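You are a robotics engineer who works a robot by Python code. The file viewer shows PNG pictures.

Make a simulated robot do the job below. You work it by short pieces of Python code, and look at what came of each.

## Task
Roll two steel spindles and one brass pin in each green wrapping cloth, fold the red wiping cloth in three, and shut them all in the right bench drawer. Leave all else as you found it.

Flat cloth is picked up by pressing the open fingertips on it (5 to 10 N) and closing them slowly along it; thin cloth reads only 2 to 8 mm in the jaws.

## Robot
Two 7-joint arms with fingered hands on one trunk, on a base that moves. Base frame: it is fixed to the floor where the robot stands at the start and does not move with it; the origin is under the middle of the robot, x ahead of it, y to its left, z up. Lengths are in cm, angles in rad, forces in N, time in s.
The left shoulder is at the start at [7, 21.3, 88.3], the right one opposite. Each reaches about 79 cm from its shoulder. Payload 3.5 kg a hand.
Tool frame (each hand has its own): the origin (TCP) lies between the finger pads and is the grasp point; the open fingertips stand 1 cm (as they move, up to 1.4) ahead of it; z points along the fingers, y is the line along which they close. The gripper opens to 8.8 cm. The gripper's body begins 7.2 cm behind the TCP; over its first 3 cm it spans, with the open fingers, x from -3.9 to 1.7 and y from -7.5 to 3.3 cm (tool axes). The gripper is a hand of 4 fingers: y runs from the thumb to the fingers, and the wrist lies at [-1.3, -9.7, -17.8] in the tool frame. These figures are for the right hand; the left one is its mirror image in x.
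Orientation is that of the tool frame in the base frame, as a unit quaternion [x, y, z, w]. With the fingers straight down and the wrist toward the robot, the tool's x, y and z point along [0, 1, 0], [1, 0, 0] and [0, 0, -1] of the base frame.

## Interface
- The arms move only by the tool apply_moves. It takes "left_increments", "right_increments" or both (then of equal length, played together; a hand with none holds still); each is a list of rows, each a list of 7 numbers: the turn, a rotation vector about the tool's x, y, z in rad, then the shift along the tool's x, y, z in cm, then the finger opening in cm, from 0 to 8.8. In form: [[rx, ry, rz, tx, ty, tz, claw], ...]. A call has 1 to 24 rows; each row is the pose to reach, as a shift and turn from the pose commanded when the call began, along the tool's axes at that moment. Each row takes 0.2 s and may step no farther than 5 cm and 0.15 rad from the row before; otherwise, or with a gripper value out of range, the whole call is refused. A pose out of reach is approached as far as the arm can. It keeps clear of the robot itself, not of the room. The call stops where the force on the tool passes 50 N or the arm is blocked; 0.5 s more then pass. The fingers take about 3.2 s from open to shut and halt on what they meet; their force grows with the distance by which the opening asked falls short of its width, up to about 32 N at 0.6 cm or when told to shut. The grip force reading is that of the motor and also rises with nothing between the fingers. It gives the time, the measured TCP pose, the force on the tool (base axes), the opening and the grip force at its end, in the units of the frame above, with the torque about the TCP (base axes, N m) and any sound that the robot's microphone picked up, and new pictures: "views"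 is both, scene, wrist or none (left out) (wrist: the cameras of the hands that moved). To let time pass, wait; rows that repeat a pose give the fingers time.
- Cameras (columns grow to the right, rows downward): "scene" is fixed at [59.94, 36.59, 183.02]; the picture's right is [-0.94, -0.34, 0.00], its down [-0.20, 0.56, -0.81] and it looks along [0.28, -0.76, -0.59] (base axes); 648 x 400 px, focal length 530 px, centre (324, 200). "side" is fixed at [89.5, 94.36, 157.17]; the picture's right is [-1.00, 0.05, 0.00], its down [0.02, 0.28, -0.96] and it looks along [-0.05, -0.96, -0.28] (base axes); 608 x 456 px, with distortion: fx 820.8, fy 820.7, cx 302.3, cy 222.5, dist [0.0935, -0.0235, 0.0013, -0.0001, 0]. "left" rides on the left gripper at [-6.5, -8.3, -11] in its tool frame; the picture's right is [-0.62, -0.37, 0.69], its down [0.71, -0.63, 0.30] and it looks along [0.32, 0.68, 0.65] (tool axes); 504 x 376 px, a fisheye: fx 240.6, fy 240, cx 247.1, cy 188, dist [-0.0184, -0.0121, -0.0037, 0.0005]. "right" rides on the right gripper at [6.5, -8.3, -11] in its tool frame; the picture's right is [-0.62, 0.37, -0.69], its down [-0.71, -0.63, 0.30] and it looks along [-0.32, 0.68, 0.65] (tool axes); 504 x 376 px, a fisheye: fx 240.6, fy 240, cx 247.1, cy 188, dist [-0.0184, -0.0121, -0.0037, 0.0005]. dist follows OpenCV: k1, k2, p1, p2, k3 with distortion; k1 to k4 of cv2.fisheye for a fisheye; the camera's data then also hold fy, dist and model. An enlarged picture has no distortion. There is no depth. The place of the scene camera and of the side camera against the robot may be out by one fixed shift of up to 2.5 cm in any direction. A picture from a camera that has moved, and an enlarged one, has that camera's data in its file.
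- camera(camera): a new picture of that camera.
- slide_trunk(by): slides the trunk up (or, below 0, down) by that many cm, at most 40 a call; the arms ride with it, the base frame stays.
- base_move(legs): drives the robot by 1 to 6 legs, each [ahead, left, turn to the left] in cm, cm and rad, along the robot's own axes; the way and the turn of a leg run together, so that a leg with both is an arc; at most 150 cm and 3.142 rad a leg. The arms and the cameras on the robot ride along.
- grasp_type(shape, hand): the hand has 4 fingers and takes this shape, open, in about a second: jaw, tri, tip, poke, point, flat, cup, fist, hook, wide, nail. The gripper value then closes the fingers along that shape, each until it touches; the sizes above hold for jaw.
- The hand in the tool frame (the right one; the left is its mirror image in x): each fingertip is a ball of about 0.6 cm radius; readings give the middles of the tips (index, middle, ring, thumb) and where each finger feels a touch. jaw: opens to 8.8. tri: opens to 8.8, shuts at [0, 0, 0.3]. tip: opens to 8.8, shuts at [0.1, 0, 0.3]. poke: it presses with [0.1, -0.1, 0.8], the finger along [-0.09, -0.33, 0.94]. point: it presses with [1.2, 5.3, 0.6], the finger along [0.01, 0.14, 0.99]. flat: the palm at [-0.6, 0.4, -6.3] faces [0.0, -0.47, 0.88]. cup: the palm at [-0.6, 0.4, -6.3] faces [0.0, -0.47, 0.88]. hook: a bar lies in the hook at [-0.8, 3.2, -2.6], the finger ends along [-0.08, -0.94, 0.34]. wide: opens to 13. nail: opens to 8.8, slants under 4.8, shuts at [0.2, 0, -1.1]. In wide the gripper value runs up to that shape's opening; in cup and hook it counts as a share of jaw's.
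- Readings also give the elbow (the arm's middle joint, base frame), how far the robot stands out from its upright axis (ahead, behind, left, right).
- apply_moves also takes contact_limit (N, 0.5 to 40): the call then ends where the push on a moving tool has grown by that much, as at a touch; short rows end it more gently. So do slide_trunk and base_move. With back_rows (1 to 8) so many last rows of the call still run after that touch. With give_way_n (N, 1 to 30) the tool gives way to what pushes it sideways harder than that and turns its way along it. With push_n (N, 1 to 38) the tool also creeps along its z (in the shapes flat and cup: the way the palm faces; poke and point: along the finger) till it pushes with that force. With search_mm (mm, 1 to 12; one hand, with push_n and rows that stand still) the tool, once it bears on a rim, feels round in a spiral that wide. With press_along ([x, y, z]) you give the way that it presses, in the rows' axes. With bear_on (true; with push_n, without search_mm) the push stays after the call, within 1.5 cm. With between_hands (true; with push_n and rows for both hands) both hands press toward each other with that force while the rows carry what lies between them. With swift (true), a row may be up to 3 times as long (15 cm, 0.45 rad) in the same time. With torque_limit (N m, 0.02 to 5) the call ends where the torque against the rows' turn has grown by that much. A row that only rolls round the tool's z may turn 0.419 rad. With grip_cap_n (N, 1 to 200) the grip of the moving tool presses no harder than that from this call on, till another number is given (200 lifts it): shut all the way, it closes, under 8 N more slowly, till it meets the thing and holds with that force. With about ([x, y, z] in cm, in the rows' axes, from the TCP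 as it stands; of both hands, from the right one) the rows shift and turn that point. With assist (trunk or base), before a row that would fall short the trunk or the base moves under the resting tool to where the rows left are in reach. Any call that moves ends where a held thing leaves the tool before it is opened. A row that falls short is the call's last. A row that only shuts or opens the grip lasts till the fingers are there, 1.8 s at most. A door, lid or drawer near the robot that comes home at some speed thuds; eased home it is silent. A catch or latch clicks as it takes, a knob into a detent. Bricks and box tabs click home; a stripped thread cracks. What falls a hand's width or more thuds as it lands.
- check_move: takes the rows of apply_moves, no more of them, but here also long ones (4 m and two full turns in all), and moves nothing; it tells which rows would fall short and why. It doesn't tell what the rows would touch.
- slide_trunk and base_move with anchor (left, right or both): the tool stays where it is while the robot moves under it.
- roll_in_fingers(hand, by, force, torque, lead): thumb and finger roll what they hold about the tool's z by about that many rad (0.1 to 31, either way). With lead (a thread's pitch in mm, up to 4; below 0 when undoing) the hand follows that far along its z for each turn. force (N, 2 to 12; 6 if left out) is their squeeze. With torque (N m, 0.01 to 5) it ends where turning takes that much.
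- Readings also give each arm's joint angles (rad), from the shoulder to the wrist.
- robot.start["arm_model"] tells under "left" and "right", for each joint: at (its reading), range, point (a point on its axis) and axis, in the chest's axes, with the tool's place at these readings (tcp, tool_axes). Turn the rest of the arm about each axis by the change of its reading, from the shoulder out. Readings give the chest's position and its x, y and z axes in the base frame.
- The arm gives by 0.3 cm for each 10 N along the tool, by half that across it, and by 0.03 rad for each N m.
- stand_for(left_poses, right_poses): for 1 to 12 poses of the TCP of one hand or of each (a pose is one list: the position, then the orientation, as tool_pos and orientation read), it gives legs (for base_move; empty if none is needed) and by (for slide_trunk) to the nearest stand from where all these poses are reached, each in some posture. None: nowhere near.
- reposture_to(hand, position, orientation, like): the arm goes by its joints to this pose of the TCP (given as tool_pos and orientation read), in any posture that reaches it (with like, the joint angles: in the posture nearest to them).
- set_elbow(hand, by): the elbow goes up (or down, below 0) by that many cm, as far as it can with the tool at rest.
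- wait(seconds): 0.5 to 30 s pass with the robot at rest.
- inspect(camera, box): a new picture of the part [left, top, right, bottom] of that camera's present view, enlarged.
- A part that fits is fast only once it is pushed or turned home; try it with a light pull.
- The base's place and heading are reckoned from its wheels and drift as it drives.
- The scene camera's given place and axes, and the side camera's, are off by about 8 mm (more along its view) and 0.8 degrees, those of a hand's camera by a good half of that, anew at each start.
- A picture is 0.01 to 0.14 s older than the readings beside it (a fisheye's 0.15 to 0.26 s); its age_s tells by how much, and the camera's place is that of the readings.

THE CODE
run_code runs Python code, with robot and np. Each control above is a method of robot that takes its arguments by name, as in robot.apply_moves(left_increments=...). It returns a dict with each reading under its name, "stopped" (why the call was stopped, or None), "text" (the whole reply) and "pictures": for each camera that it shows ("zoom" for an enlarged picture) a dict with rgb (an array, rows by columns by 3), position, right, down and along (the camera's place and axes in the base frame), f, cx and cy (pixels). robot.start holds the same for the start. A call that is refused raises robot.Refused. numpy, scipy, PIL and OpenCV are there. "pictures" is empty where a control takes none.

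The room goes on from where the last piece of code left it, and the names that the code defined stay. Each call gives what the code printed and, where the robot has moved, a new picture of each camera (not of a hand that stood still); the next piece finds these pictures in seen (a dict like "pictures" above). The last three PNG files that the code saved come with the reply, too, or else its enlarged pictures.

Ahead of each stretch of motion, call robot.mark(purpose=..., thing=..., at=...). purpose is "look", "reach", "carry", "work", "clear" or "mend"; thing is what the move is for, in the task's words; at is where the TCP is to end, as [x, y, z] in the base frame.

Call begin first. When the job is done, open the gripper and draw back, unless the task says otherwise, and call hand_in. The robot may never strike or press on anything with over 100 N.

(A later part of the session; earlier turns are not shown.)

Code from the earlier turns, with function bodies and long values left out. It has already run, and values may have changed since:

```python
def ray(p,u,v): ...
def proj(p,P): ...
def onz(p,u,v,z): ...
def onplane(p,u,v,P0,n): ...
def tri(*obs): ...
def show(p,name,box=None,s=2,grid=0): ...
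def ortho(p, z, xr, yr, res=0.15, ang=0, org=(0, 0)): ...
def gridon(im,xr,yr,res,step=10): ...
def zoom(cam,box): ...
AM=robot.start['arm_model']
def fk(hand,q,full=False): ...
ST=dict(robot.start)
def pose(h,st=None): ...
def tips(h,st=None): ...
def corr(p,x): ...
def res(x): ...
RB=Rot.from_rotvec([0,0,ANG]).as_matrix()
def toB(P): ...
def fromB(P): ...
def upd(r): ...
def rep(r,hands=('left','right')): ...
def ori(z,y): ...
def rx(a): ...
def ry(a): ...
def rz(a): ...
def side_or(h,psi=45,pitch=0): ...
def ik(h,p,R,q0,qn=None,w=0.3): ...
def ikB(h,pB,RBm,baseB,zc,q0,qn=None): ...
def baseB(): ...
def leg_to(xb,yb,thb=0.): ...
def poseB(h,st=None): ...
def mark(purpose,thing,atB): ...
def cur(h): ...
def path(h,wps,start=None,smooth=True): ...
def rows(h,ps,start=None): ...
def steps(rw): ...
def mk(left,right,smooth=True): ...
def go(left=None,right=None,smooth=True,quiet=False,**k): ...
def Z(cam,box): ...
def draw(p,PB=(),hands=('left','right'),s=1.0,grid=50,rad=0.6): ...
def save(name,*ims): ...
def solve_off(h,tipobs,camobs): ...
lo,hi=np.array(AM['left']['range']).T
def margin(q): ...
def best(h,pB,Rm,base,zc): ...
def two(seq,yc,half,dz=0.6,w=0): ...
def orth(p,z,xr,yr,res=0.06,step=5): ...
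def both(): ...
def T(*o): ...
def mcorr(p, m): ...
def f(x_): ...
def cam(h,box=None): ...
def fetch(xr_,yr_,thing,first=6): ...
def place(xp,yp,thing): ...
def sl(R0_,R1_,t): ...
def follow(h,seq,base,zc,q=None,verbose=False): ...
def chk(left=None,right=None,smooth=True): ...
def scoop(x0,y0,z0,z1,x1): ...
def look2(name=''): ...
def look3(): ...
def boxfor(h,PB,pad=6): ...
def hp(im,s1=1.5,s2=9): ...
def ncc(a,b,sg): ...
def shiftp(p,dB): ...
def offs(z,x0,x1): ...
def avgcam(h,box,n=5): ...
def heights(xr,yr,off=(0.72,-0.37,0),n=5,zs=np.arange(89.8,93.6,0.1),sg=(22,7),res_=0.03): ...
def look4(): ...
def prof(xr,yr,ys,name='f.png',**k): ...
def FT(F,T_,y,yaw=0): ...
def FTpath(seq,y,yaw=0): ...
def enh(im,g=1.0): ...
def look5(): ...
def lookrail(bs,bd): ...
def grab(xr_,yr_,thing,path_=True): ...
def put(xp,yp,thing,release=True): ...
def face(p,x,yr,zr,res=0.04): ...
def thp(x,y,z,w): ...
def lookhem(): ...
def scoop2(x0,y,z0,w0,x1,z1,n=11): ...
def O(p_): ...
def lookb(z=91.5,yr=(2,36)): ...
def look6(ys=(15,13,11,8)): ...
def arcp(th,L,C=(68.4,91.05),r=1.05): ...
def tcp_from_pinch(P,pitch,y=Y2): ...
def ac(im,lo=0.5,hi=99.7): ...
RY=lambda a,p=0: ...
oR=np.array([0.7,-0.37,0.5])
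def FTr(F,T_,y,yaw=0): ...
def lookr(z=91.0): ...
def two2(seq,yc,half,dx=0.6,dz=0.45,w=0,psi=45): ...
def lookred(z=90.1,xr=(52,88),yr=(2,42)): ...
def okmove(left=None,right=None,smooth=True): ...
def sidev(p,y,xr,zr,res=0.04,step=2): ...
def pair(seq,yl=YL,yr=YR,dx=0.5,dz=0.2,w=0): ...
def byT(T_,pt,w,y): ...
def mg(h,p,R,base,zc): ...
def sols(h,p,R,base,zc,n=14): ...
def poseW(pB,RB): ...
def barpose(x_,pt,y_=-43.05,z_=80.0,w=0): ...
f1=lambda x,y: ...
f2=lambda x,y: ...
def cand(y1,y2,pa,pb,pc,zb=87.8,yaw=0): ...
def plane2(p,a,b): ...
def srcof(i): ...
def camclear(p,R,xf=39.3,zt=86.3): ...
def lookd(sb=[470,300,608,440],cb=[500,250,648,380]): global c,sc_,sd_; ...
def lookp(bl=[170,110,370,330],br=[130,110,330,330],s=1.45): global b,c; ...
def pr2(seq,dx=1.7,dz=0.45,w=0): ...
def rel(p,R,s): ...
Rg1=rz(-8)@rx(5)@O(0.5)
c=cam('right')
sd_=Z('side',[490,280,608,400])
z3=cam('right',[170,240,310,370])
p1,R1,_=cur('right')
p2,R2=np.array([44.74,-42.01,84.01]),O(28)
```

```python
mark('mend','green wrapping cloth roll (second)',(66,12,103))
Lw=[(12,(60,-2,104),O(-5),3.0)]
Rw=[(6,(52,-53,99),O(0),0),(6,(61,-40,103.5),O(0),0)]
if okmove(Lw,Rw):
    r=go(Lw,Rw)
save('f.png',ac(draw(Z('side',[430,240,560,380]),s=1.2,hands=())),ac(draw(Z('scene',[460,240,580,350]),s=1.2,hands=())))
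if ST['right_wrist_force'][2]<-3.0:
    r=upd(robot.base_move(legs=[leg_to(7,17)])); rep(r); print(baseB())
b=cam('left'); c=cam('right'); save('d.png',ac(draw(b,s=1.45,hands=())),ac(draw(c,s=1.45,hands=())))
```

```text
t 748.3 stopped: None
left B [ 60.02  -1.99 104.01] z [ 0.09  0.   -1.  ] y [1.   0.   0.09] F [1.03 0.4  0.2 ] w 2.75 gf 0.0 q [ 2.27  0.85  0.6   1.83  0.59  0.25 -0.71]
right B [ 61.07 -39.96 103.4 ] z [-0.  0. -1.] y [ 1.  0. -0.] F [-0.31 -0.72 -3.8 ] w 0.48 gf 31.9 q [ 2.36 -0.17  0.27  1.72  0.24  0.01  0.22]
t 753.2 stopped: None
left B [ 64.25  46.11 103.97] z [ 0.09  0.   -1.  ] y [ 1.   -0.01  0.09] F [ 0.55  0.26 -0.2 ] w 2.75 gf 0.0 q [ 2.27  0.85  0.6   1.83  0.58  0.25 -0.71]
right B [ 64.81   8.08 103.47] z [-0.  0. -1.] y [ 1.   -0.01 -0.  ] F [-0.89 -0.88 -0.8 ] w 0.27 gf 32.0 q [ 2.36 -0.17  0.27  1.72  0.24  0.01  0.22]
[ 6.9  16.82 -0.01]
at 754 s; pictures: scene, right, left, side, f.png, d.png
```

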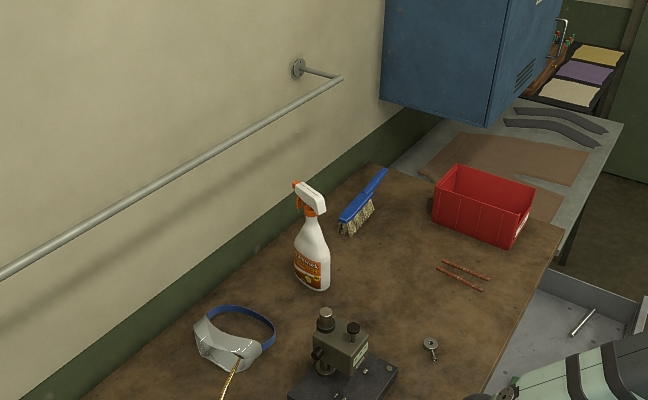

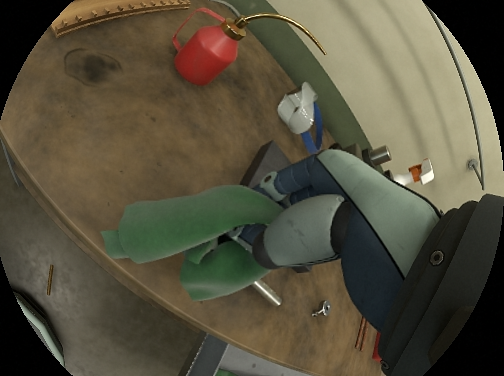

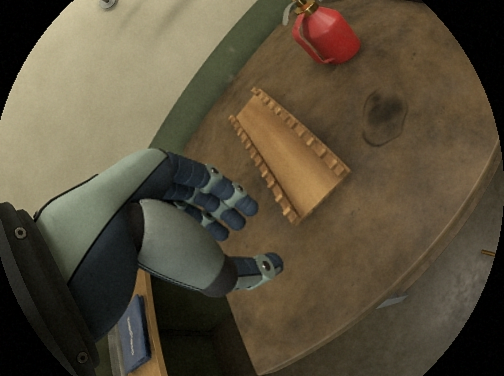

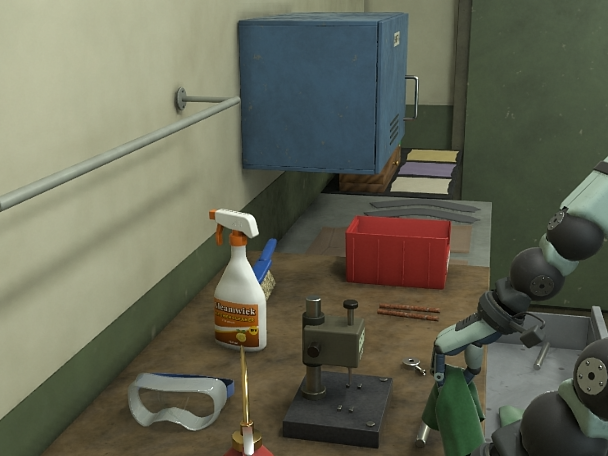

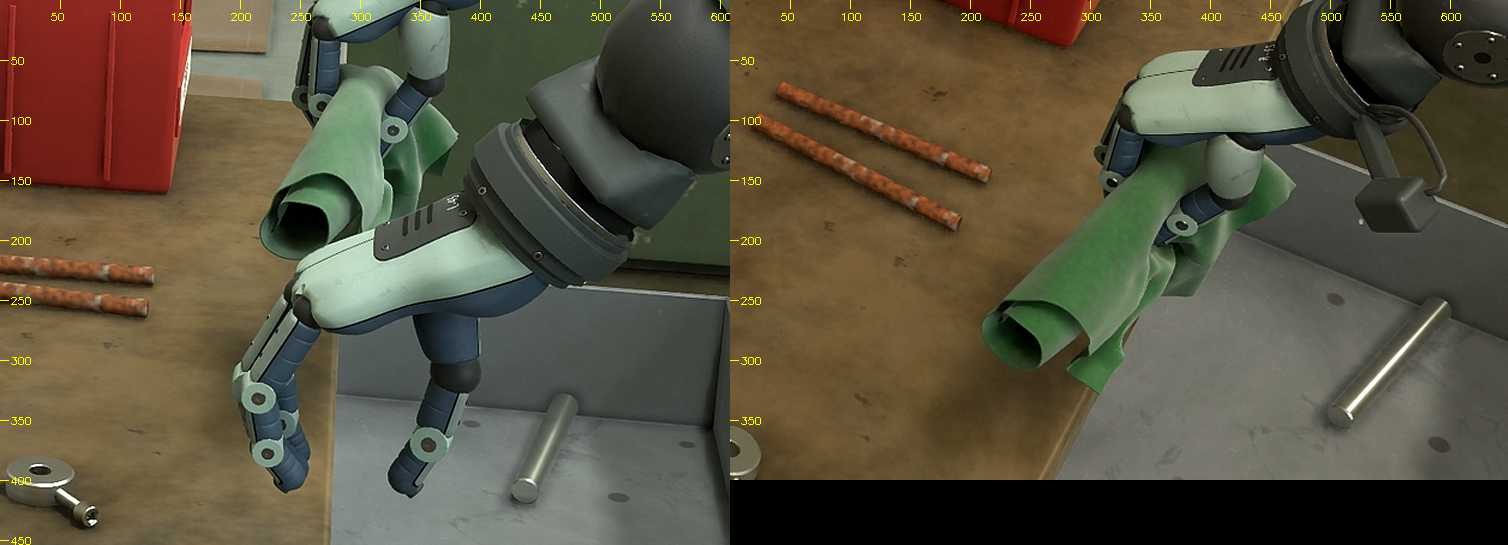

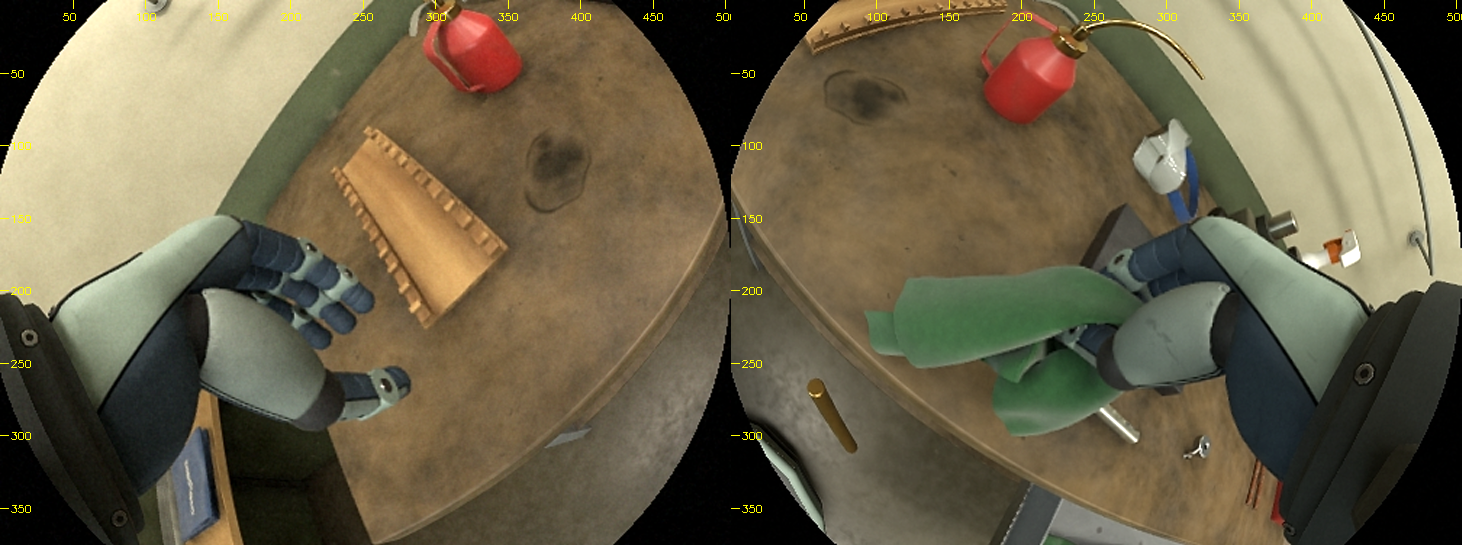

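```python
print(r['text'][:1500])
r=upd(robot.wait(seconds=2)); print([l for l in r['text'].split('\n') if 'sound' in l or 'heard' in l], ST['trunk travel left (down, up)'], ST['chest position'])
b=cam('left'); c=cam('right'); save('d.png',ac(draw(b,s=1.45,hands=())),ac(draw(c,s=1.45,hands=())))
save('e.png',ac(draw(cam('right',[0,200,180,376]),s=1.4,hands=())),ac(draw(cam('left',[330,180,504,376]),s=1.4,hands=())))
```

```text
time: 753.2
left_tool_pos: [74.57, 26.34, 103.97]
left_orientation: [0.802, 0.596, 0.027, 0.035]
left_wrist_force: [0.6, 0.1, -0.2]
left_torque: [-0.01, 0.07, 0.0]
left_grip_width: 2.75
left_grip_force: 0.0
left_shape: jaw
left_fingertips: [[-0.47, 2.14, 0.43], [0.83, 2.01, 0.41], [2.34, 2.08, -0.04], [-0.02, -2.13, 0.25]]
left_joint angles: [2.267, 0.852, 0.597, 1.834, 0.585, 0.248, -0.712]
left_elbow: [46.79, 47.91, 136.4]
right_tool_pos: [64.49, -10.34, 103.47]
right_orientation: [0.803, 0.596, 0.0, -0.001]
right_wrist_force: [-1.1, -0.6, -0.8]
right_torque: [0.08, -0.18, 0.05]
right_grip_width: 0.27
right_grip_force: 32.0
right_shape: jaw
right_fingertips: [[0.49, 1.27, 0.41], [-1.03, 0.61, 0.09], [-2.2, 0.41, -0.14], [0.41, 0.17, -0.11]]
right_joint angles: [2.358, -0.175, 0.269, 1.721, 0.243, 0.009, 0.218]
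right_elbow: [34.98, -8.98, 143.51]
trunk travel left (down, up): [-81.3, 2.7]
robot x, y, heading: [11.32, 14.22, -0.289]
stands out: [62.0, 26.0, 50.0, 27.0]
chest position: [11.76, 14.2, 125.01]
chest axes: [[0.9583, -0.2858, -0.0036], [0.2858, 0.9583, -0.0013], [0.0038, 0.0002, 1.0]]
[] [-81.3, 2.7] [11.74, 14.21, 125.01]
at 758 s; pictures: scene, side, d.png, e.png
```

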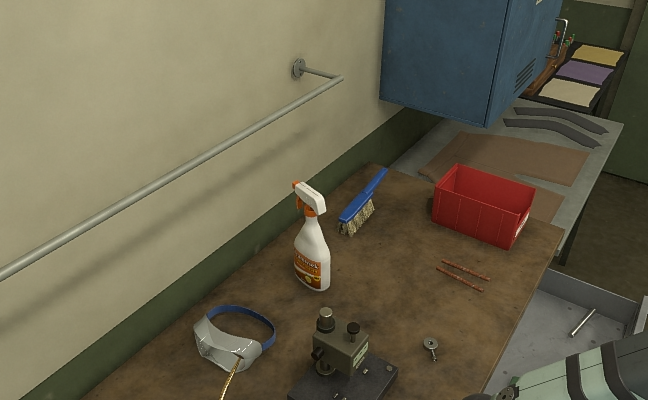

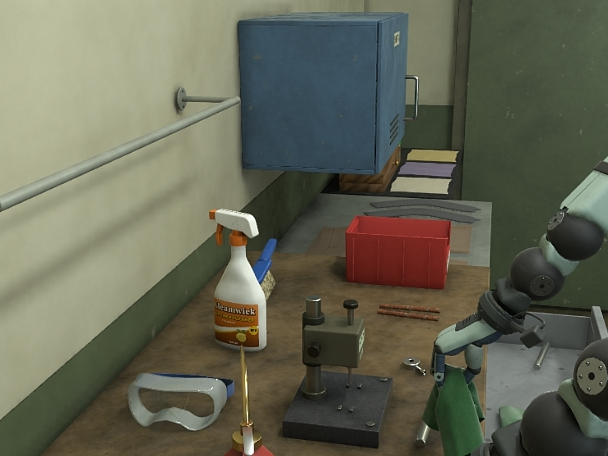

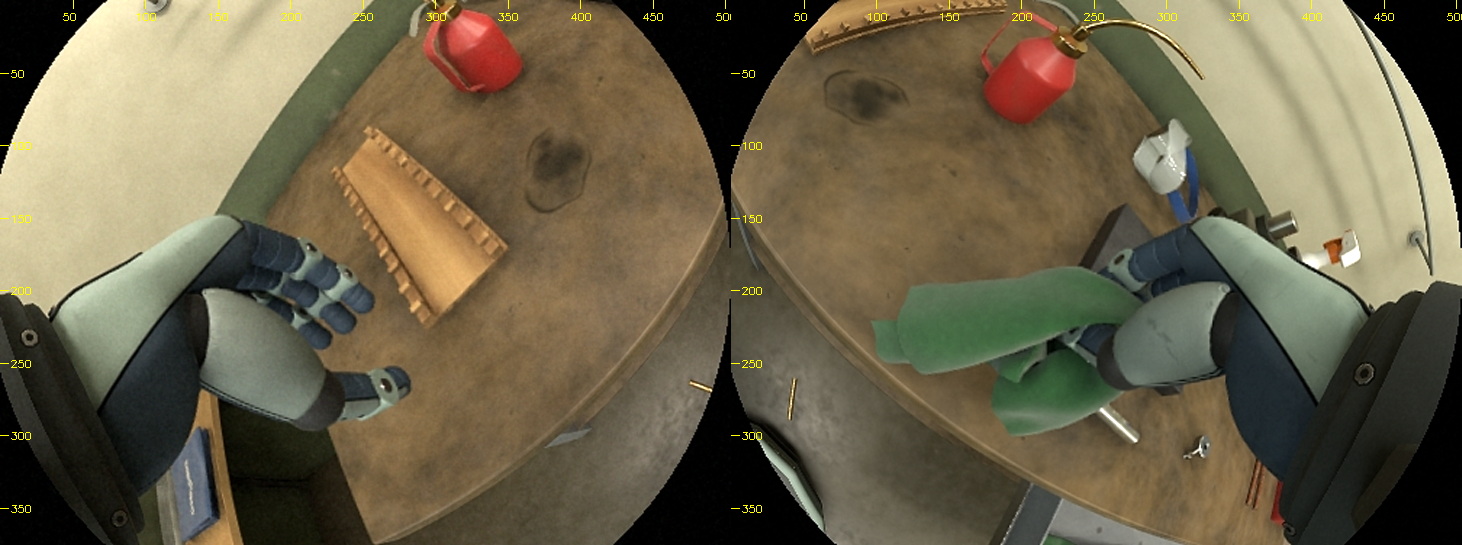

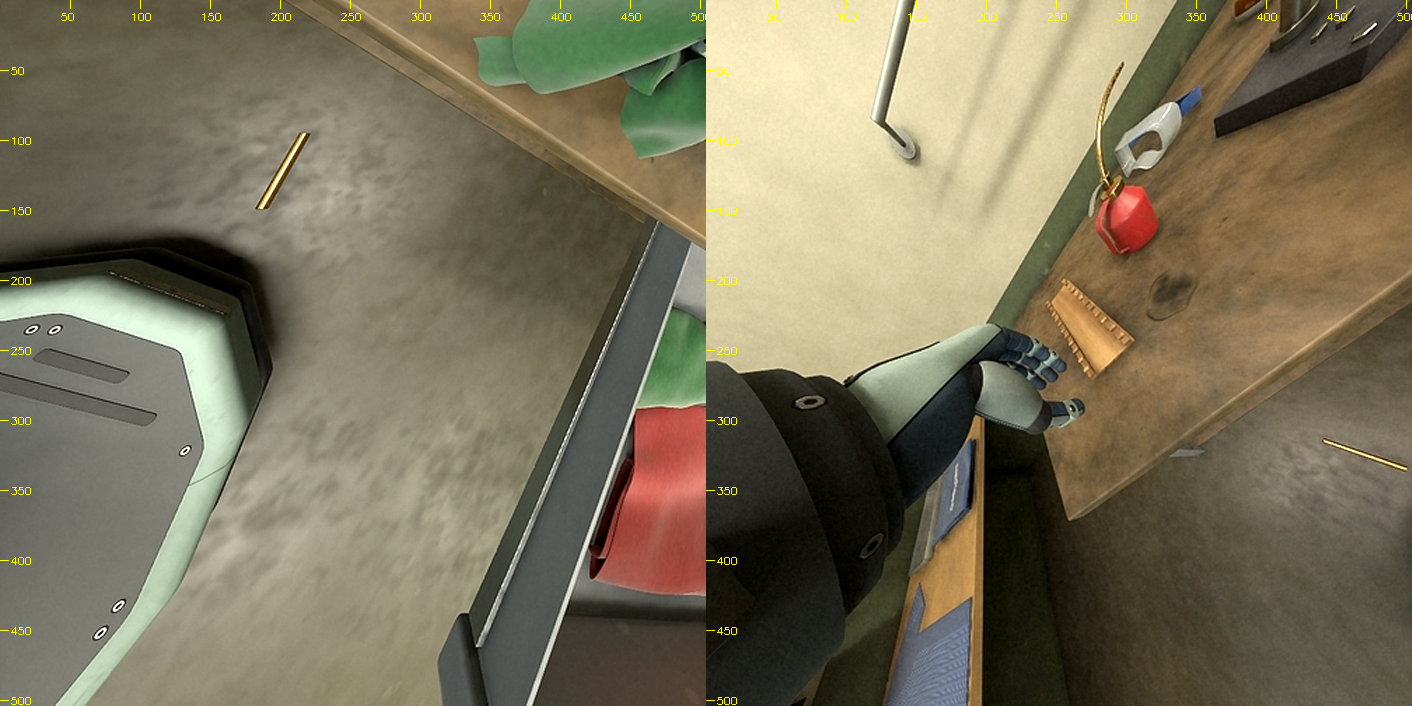

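```python
zr=cam('right',[15,240,75,310]); zl=cam('left',[455,245,504,290])
save('d.png',ac(draw(zr,s=1.4,hands=())),ac(draw(zl,s=1.4,hands=())))
zr0=cam('right',[0,200,180,376]); zl0=cam('left',[330,180,504,376])
print(T((shiftp(zr0,-oR),218,95),(zl0,442,314)),T((shiftp(zr0,-oR),186,149),(zl0,500,335)))
print(toB(onz(zr0,218,95,0.8)),toB(onz(zr0,186,149,0.8)),toB(onz(zl0,442,314,0.8)),toB(onz(zl0,500,335,0.8)))
print('base front',toB(onz(zr0,110,177,3)),toB(onz(zr0,180,205,3)),toB(onz(zr0,105,190,12)))
save('e.png',ac(orth(cam('right'),0,(0,70),(-40,60),0.14,10)),ac(orth(cam('left'),0,(0,70),(-10,90),0.14,10)))
```

```text
(array([51.49, 23.31,  7.5 ]), [0.85, 0.85]) (array([40.35, 18.18,  6.28]), [0.85, 0.85])
[52.8  23.45  0.8 ] [41.1  17.94  0.8 ] [50.35 22.3   0.8 ] [38.69 17.09  0.8 ]
base front [33.07 23.71  3.  ] [32.83  8.98  3.  ] [33.23 21.63 12.  ]
at 758 s; pictures: d.png, e.png
```

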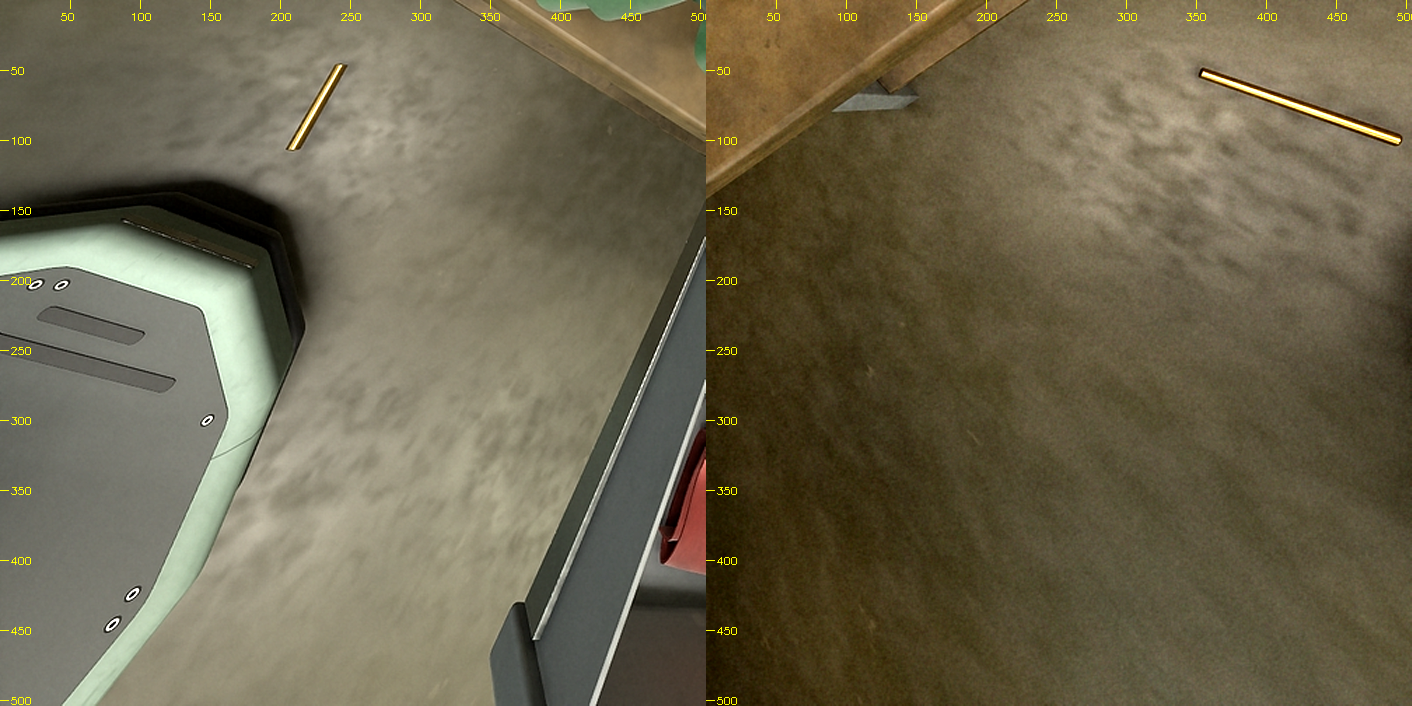

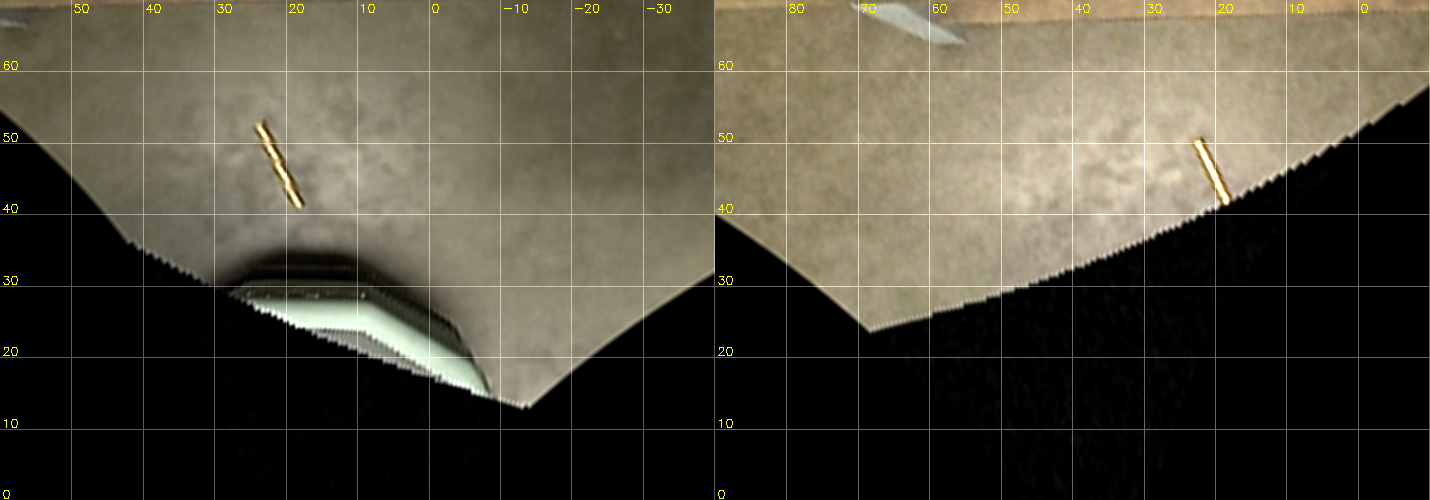

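```python
s1=Z('side',[400,350,510,456]); zr=cam('right',[90,170,290,320])
save('d.png',ac(draw(s1,s=1.3,hands=())),ac(draw(zr,s=1.6,hands=())))
print(AM.keys() if hasattr(AM,'keys') else type(AM)); print(lo,hi)
```

```text
dict_keys(['left', 'right'])
[-1.15 -0.4  -2.57  0.03 -1.47 -2.01 -3.  ] [2.97 2.57 2.57 2.51 1.47 2.01 3.  ]
at 758 s; pictures: d.png
```

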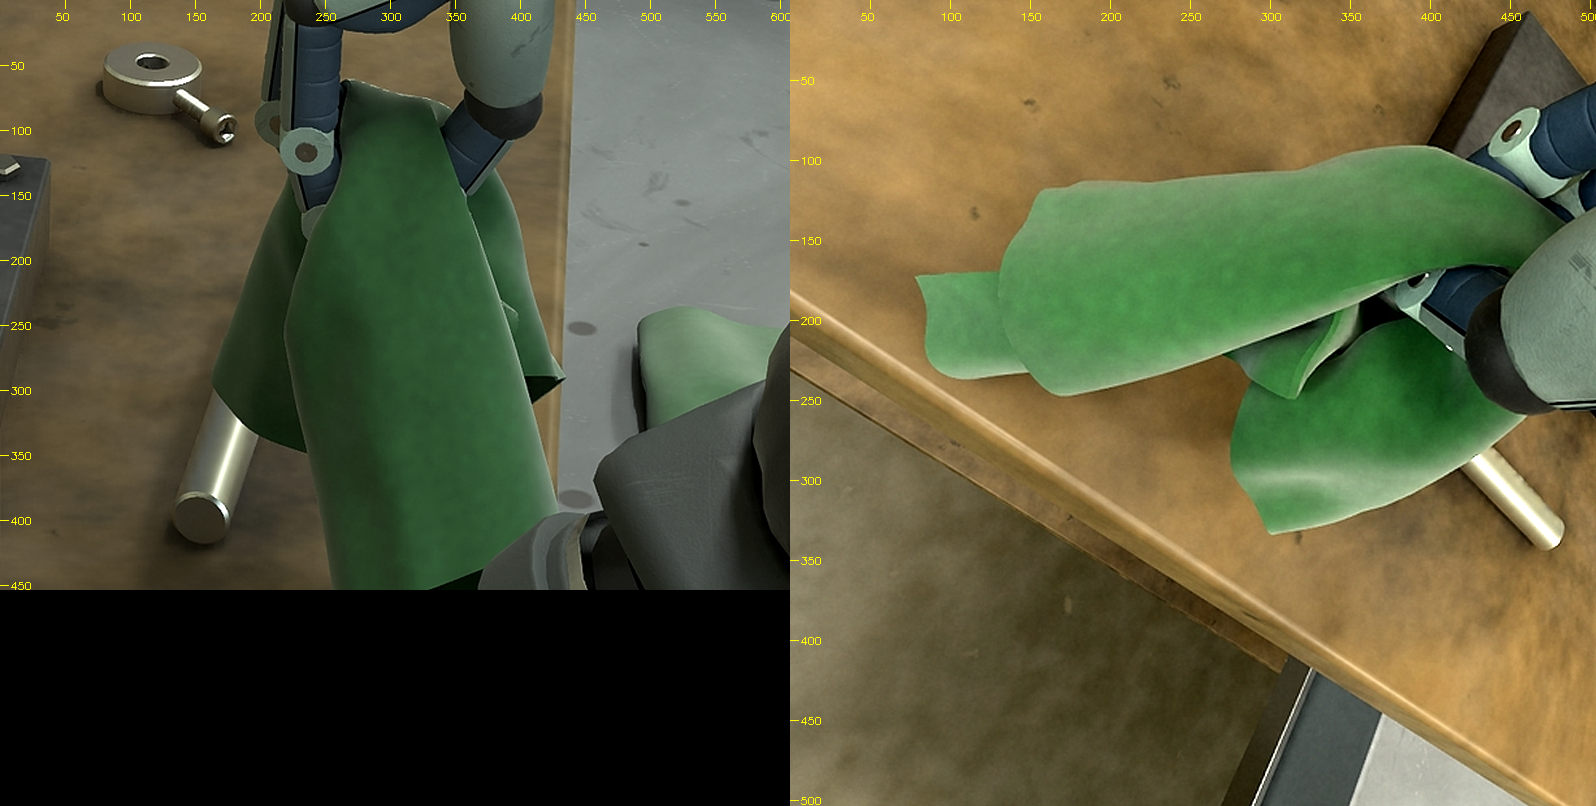

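```python
mark('mend','green wrapping cloth (second)',(73,17.5,92))
Rw=[(4,(67,16,103),O(8),0),(4,(69.3,17.8,99),O(16),0),(4,(71.8,17.6,94.5),O(22),0),(3,(73.2,17.5,92.3),O(24),0)]
Lw=[(15,(63,44,101),RY(-25,-5),3.5)]
if okmove(Lw,Rw):
    r=go(Lw,Rw)
b=cam('left'); c=cam('right'); save('d.png',ac(draw(b,s=1.45,hands=())),ac(draw(c,s=1.45,hands=())))
save('e.png',ac(orth(b,90.8,(56,86),(0,38),0.05,2)),ac(orth(shiftp(c,-oR),90.8,(56,86),(0,38),0.05,2)))
```

```text
['right hand would fall short: row 12, 13, 14, 15 (row 12: joint 2 at its end (1 is at the shoulder); short by 1.1 cm and 0.017 rad; no clear posture reaches the last pose from here; it does with the base 10.0 cm ahead and 0.0 to the left; it does with the tool turned by [0.227, -0.454, -0.157] rad about the base axes; with assist the robot looks for a place from which the rows are in reach)']
at 758 s; pictures: scene, side, d.png, e.png
```

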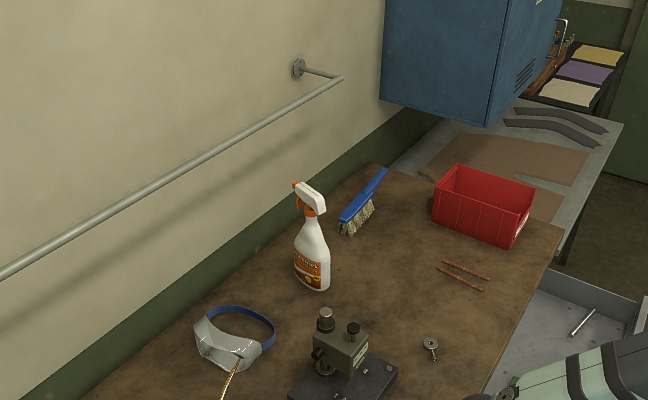

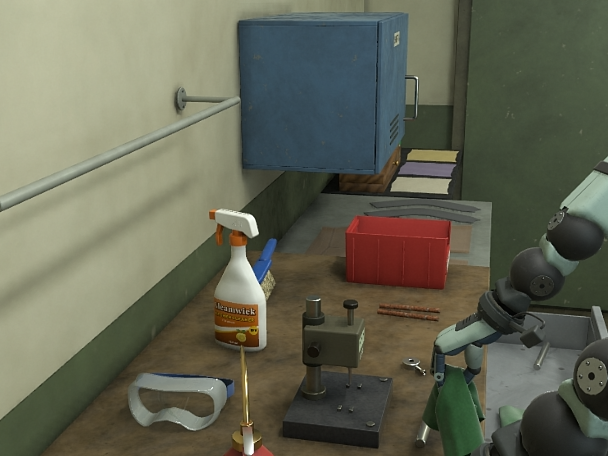

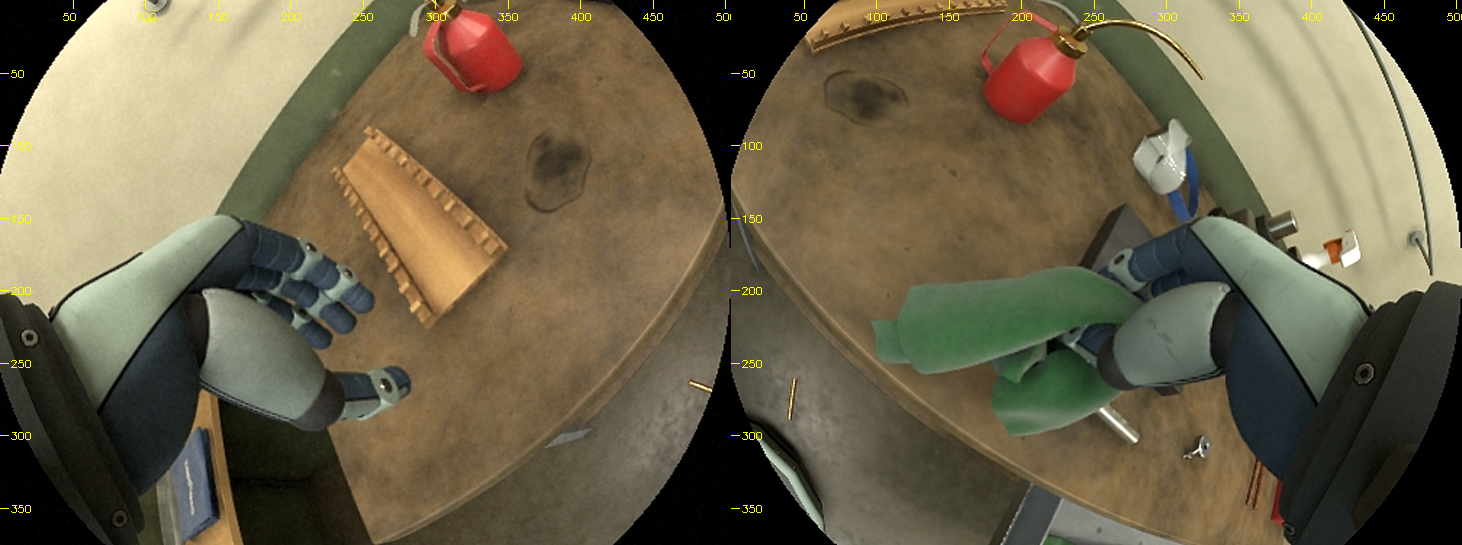

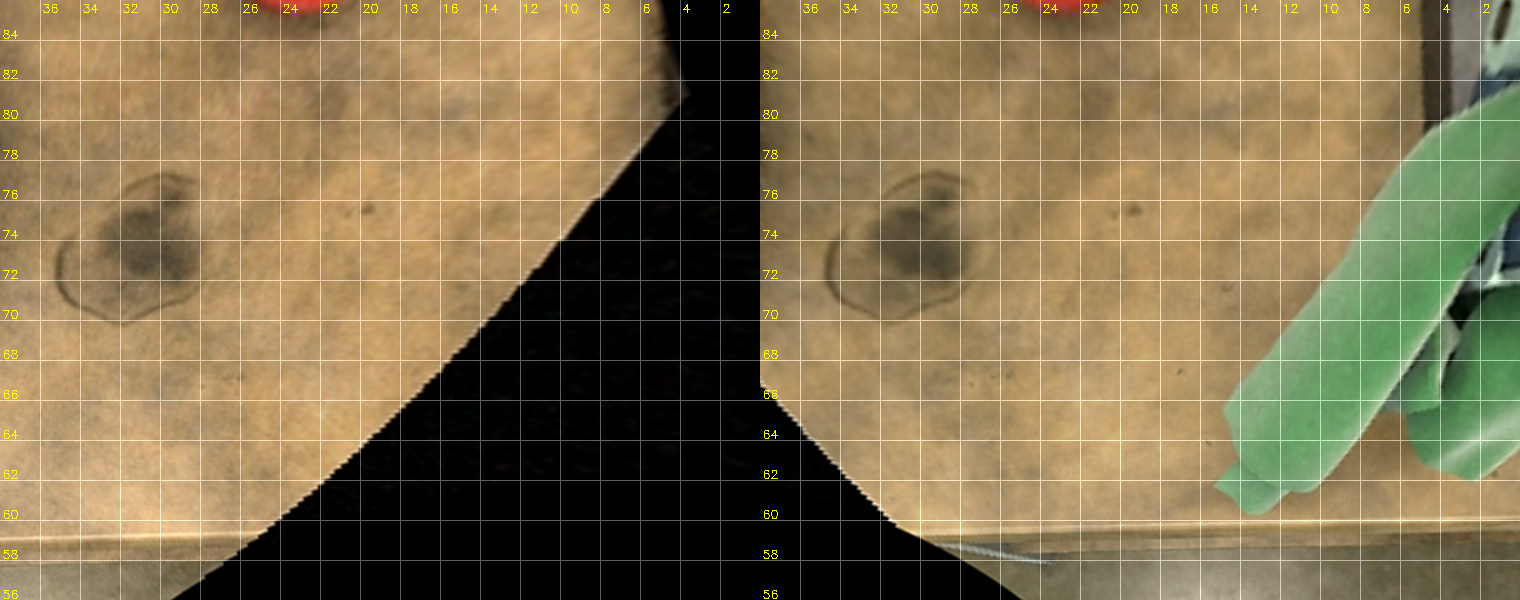

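```python
Rw=[(4,(66.5,15.5,103),O(3),0),(4,(68.5,17.0,99),O(6),0),(4,(70.8,16.8,94.5),O(7),0),(3,(72,16.6,92.3),O(7),0)]
Lw=[(15,(63,44,101),RY(-25,-5),3.5)]
if okmove(Lw,Rw):
    r=go(Lw,Rw)
b=cam('left'); c=cam('right'); save('d.png',ac(draw(b,s=1.45,hands=())),ac(draw(c,s=1.45,hands=())))
save('e.png',ac(orth(b,90.8,(56,86),(0,38),0.05,2)),ac(orth(shiftp(c,-oR),90.8,(56,86),(0,38),0.05,2)))
```

```text
t 762.0 stopped: None
left B [ 62.91  43.88 100.94] z [ 0.08 -0.04 -1.  ] y [ 0.9  -0.42  0.09] F [1.02 0.09 0.  ] w 3.33 gf 0.0 q [ 2.2   0.92  0.54  1.79  0.32  0.03 -1.16]
right B [72.03 16.53 92.35] z [-0.12 -0.   -0.99] y [ 0.99 -0.   -0.12] F [-0.96 -1.01 -1.  ] w 0.17 gf 32.3 q [ 1.74 -0.32  0.32  0.82  0.43 -0.34  0.03]
at 762 s; pictures: scene, right, left, side, d.png, e.png
```

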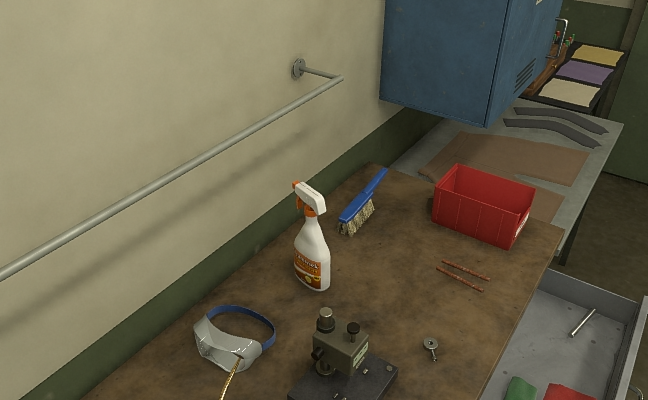

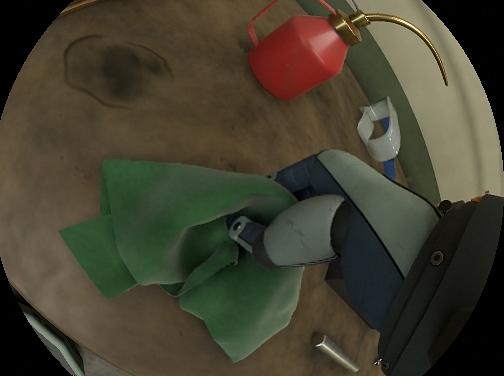

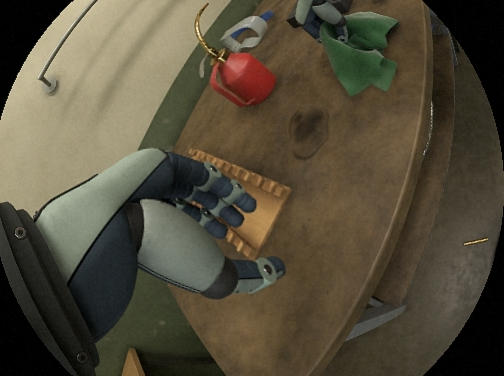

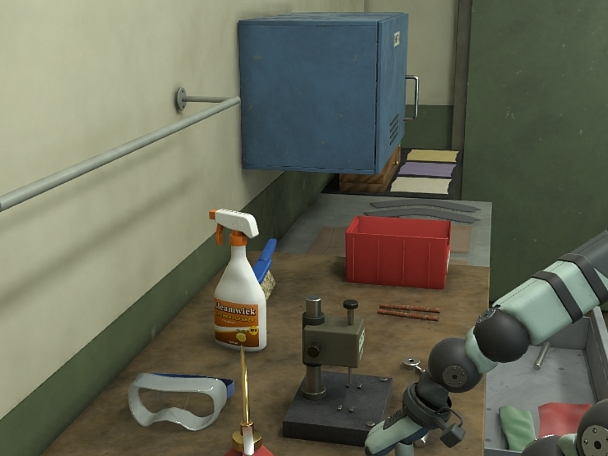

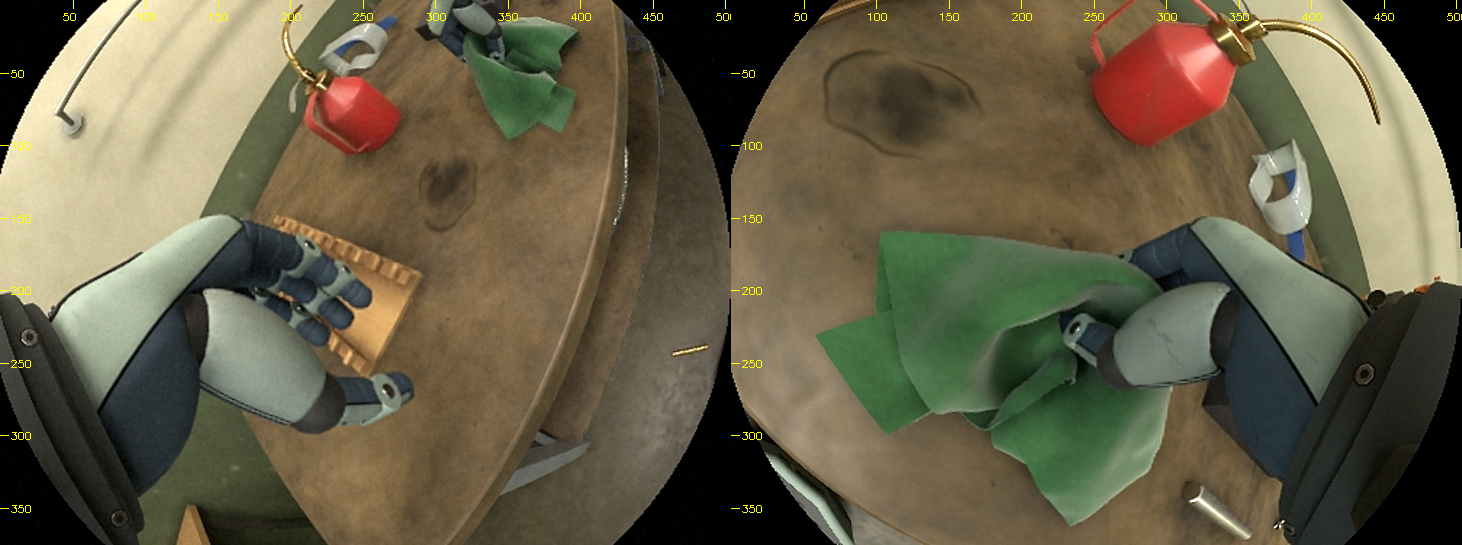

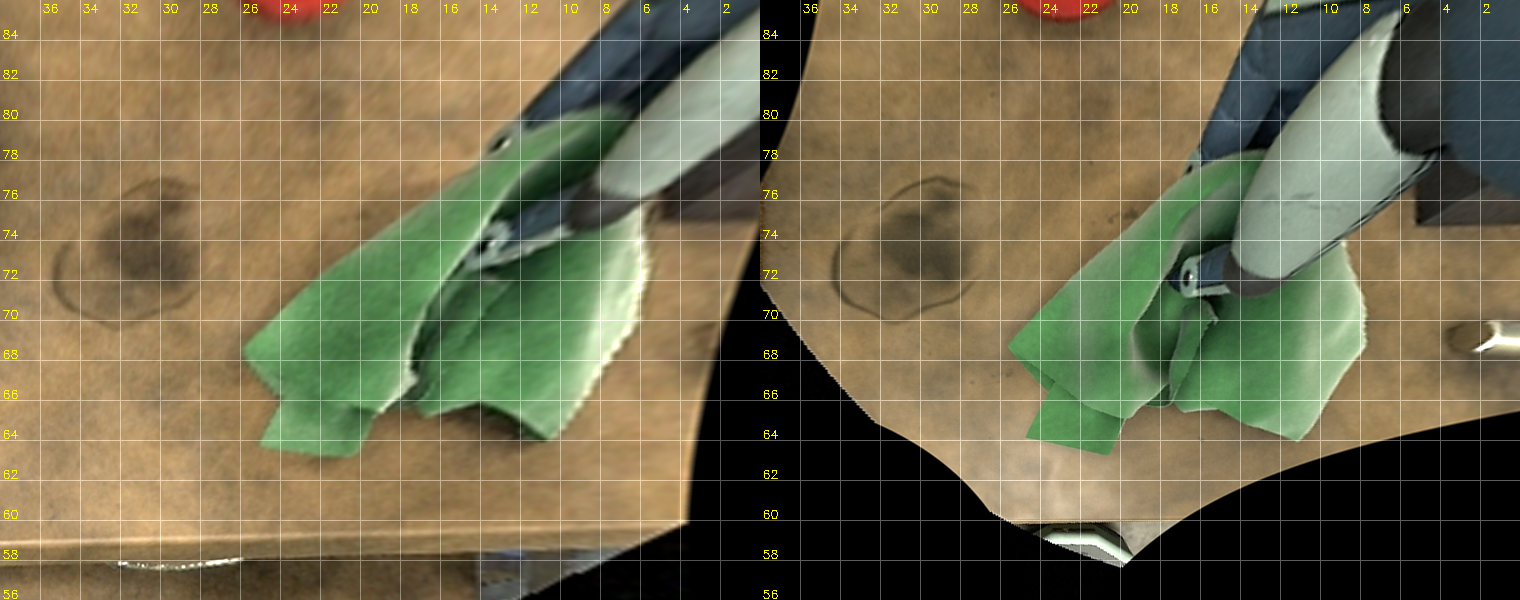

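```python
p0,R0,_=cur('right')
mark('mend','green wrapping cloth (second)',(65,10,96))
Rw=[(4,p0+[0,0,0.3],R0,4.0),(3,p0+[-0.3,-0.3,4.5],O(4),4.0),(5,(65.5,8.5,98),O(-3),4.0)]
Lw=[(12,(66,32,99),RY(-8,-3),3.5)]
if okmove(Lw,Rw):
    r=go(Lw,Rw)
def look7(z=90.6,xr=(56,84),yr=(2,36)):
    global b,c
    b=cam('left'); c=cam('right'); save('d.png',ac(draw(b,s=1.45,hands=())),ac(draw(c,s=1.45,hands=())))
    save('e.png',ac(orth(b,z,xr,yr,0.045,2)),ac(orth(shiftp(c,-oR),z,xr,yr,0.045,2)))
look7()
zl=cam('left',[350,30,490,190]); zr=cam('right',[70,100,240,270]); save('f.png',ac(draw(zl,s=1.45,hands=())),ac(draw(zr,s=1.45,hands=())))
```

```text
t 765.1 stopped: None
left B [65.99 32.   99.  ] z [ 0.05 -0.   -1.  ] y [ 0.99 -0.15  0.05] F [0.51 0.04 0.3 ] w 3.33 gf 0.2 q [ 2.02  0.48  0.74  1.72  0.57  0.3  -0.54]
right B [65.42  8.42 97.96] z [ 0.05  0.   -1.  ] y [1.   0.   0.05] F [-0.31 -0.72 -1.5 ] w 3.98 gf 0.1 q [ 2.17 -0.09  0.38  1.68  0.38  0.21  0.13]
at 765 s; pictures: scene, right, left, side, d.png, e.png, f.png
```

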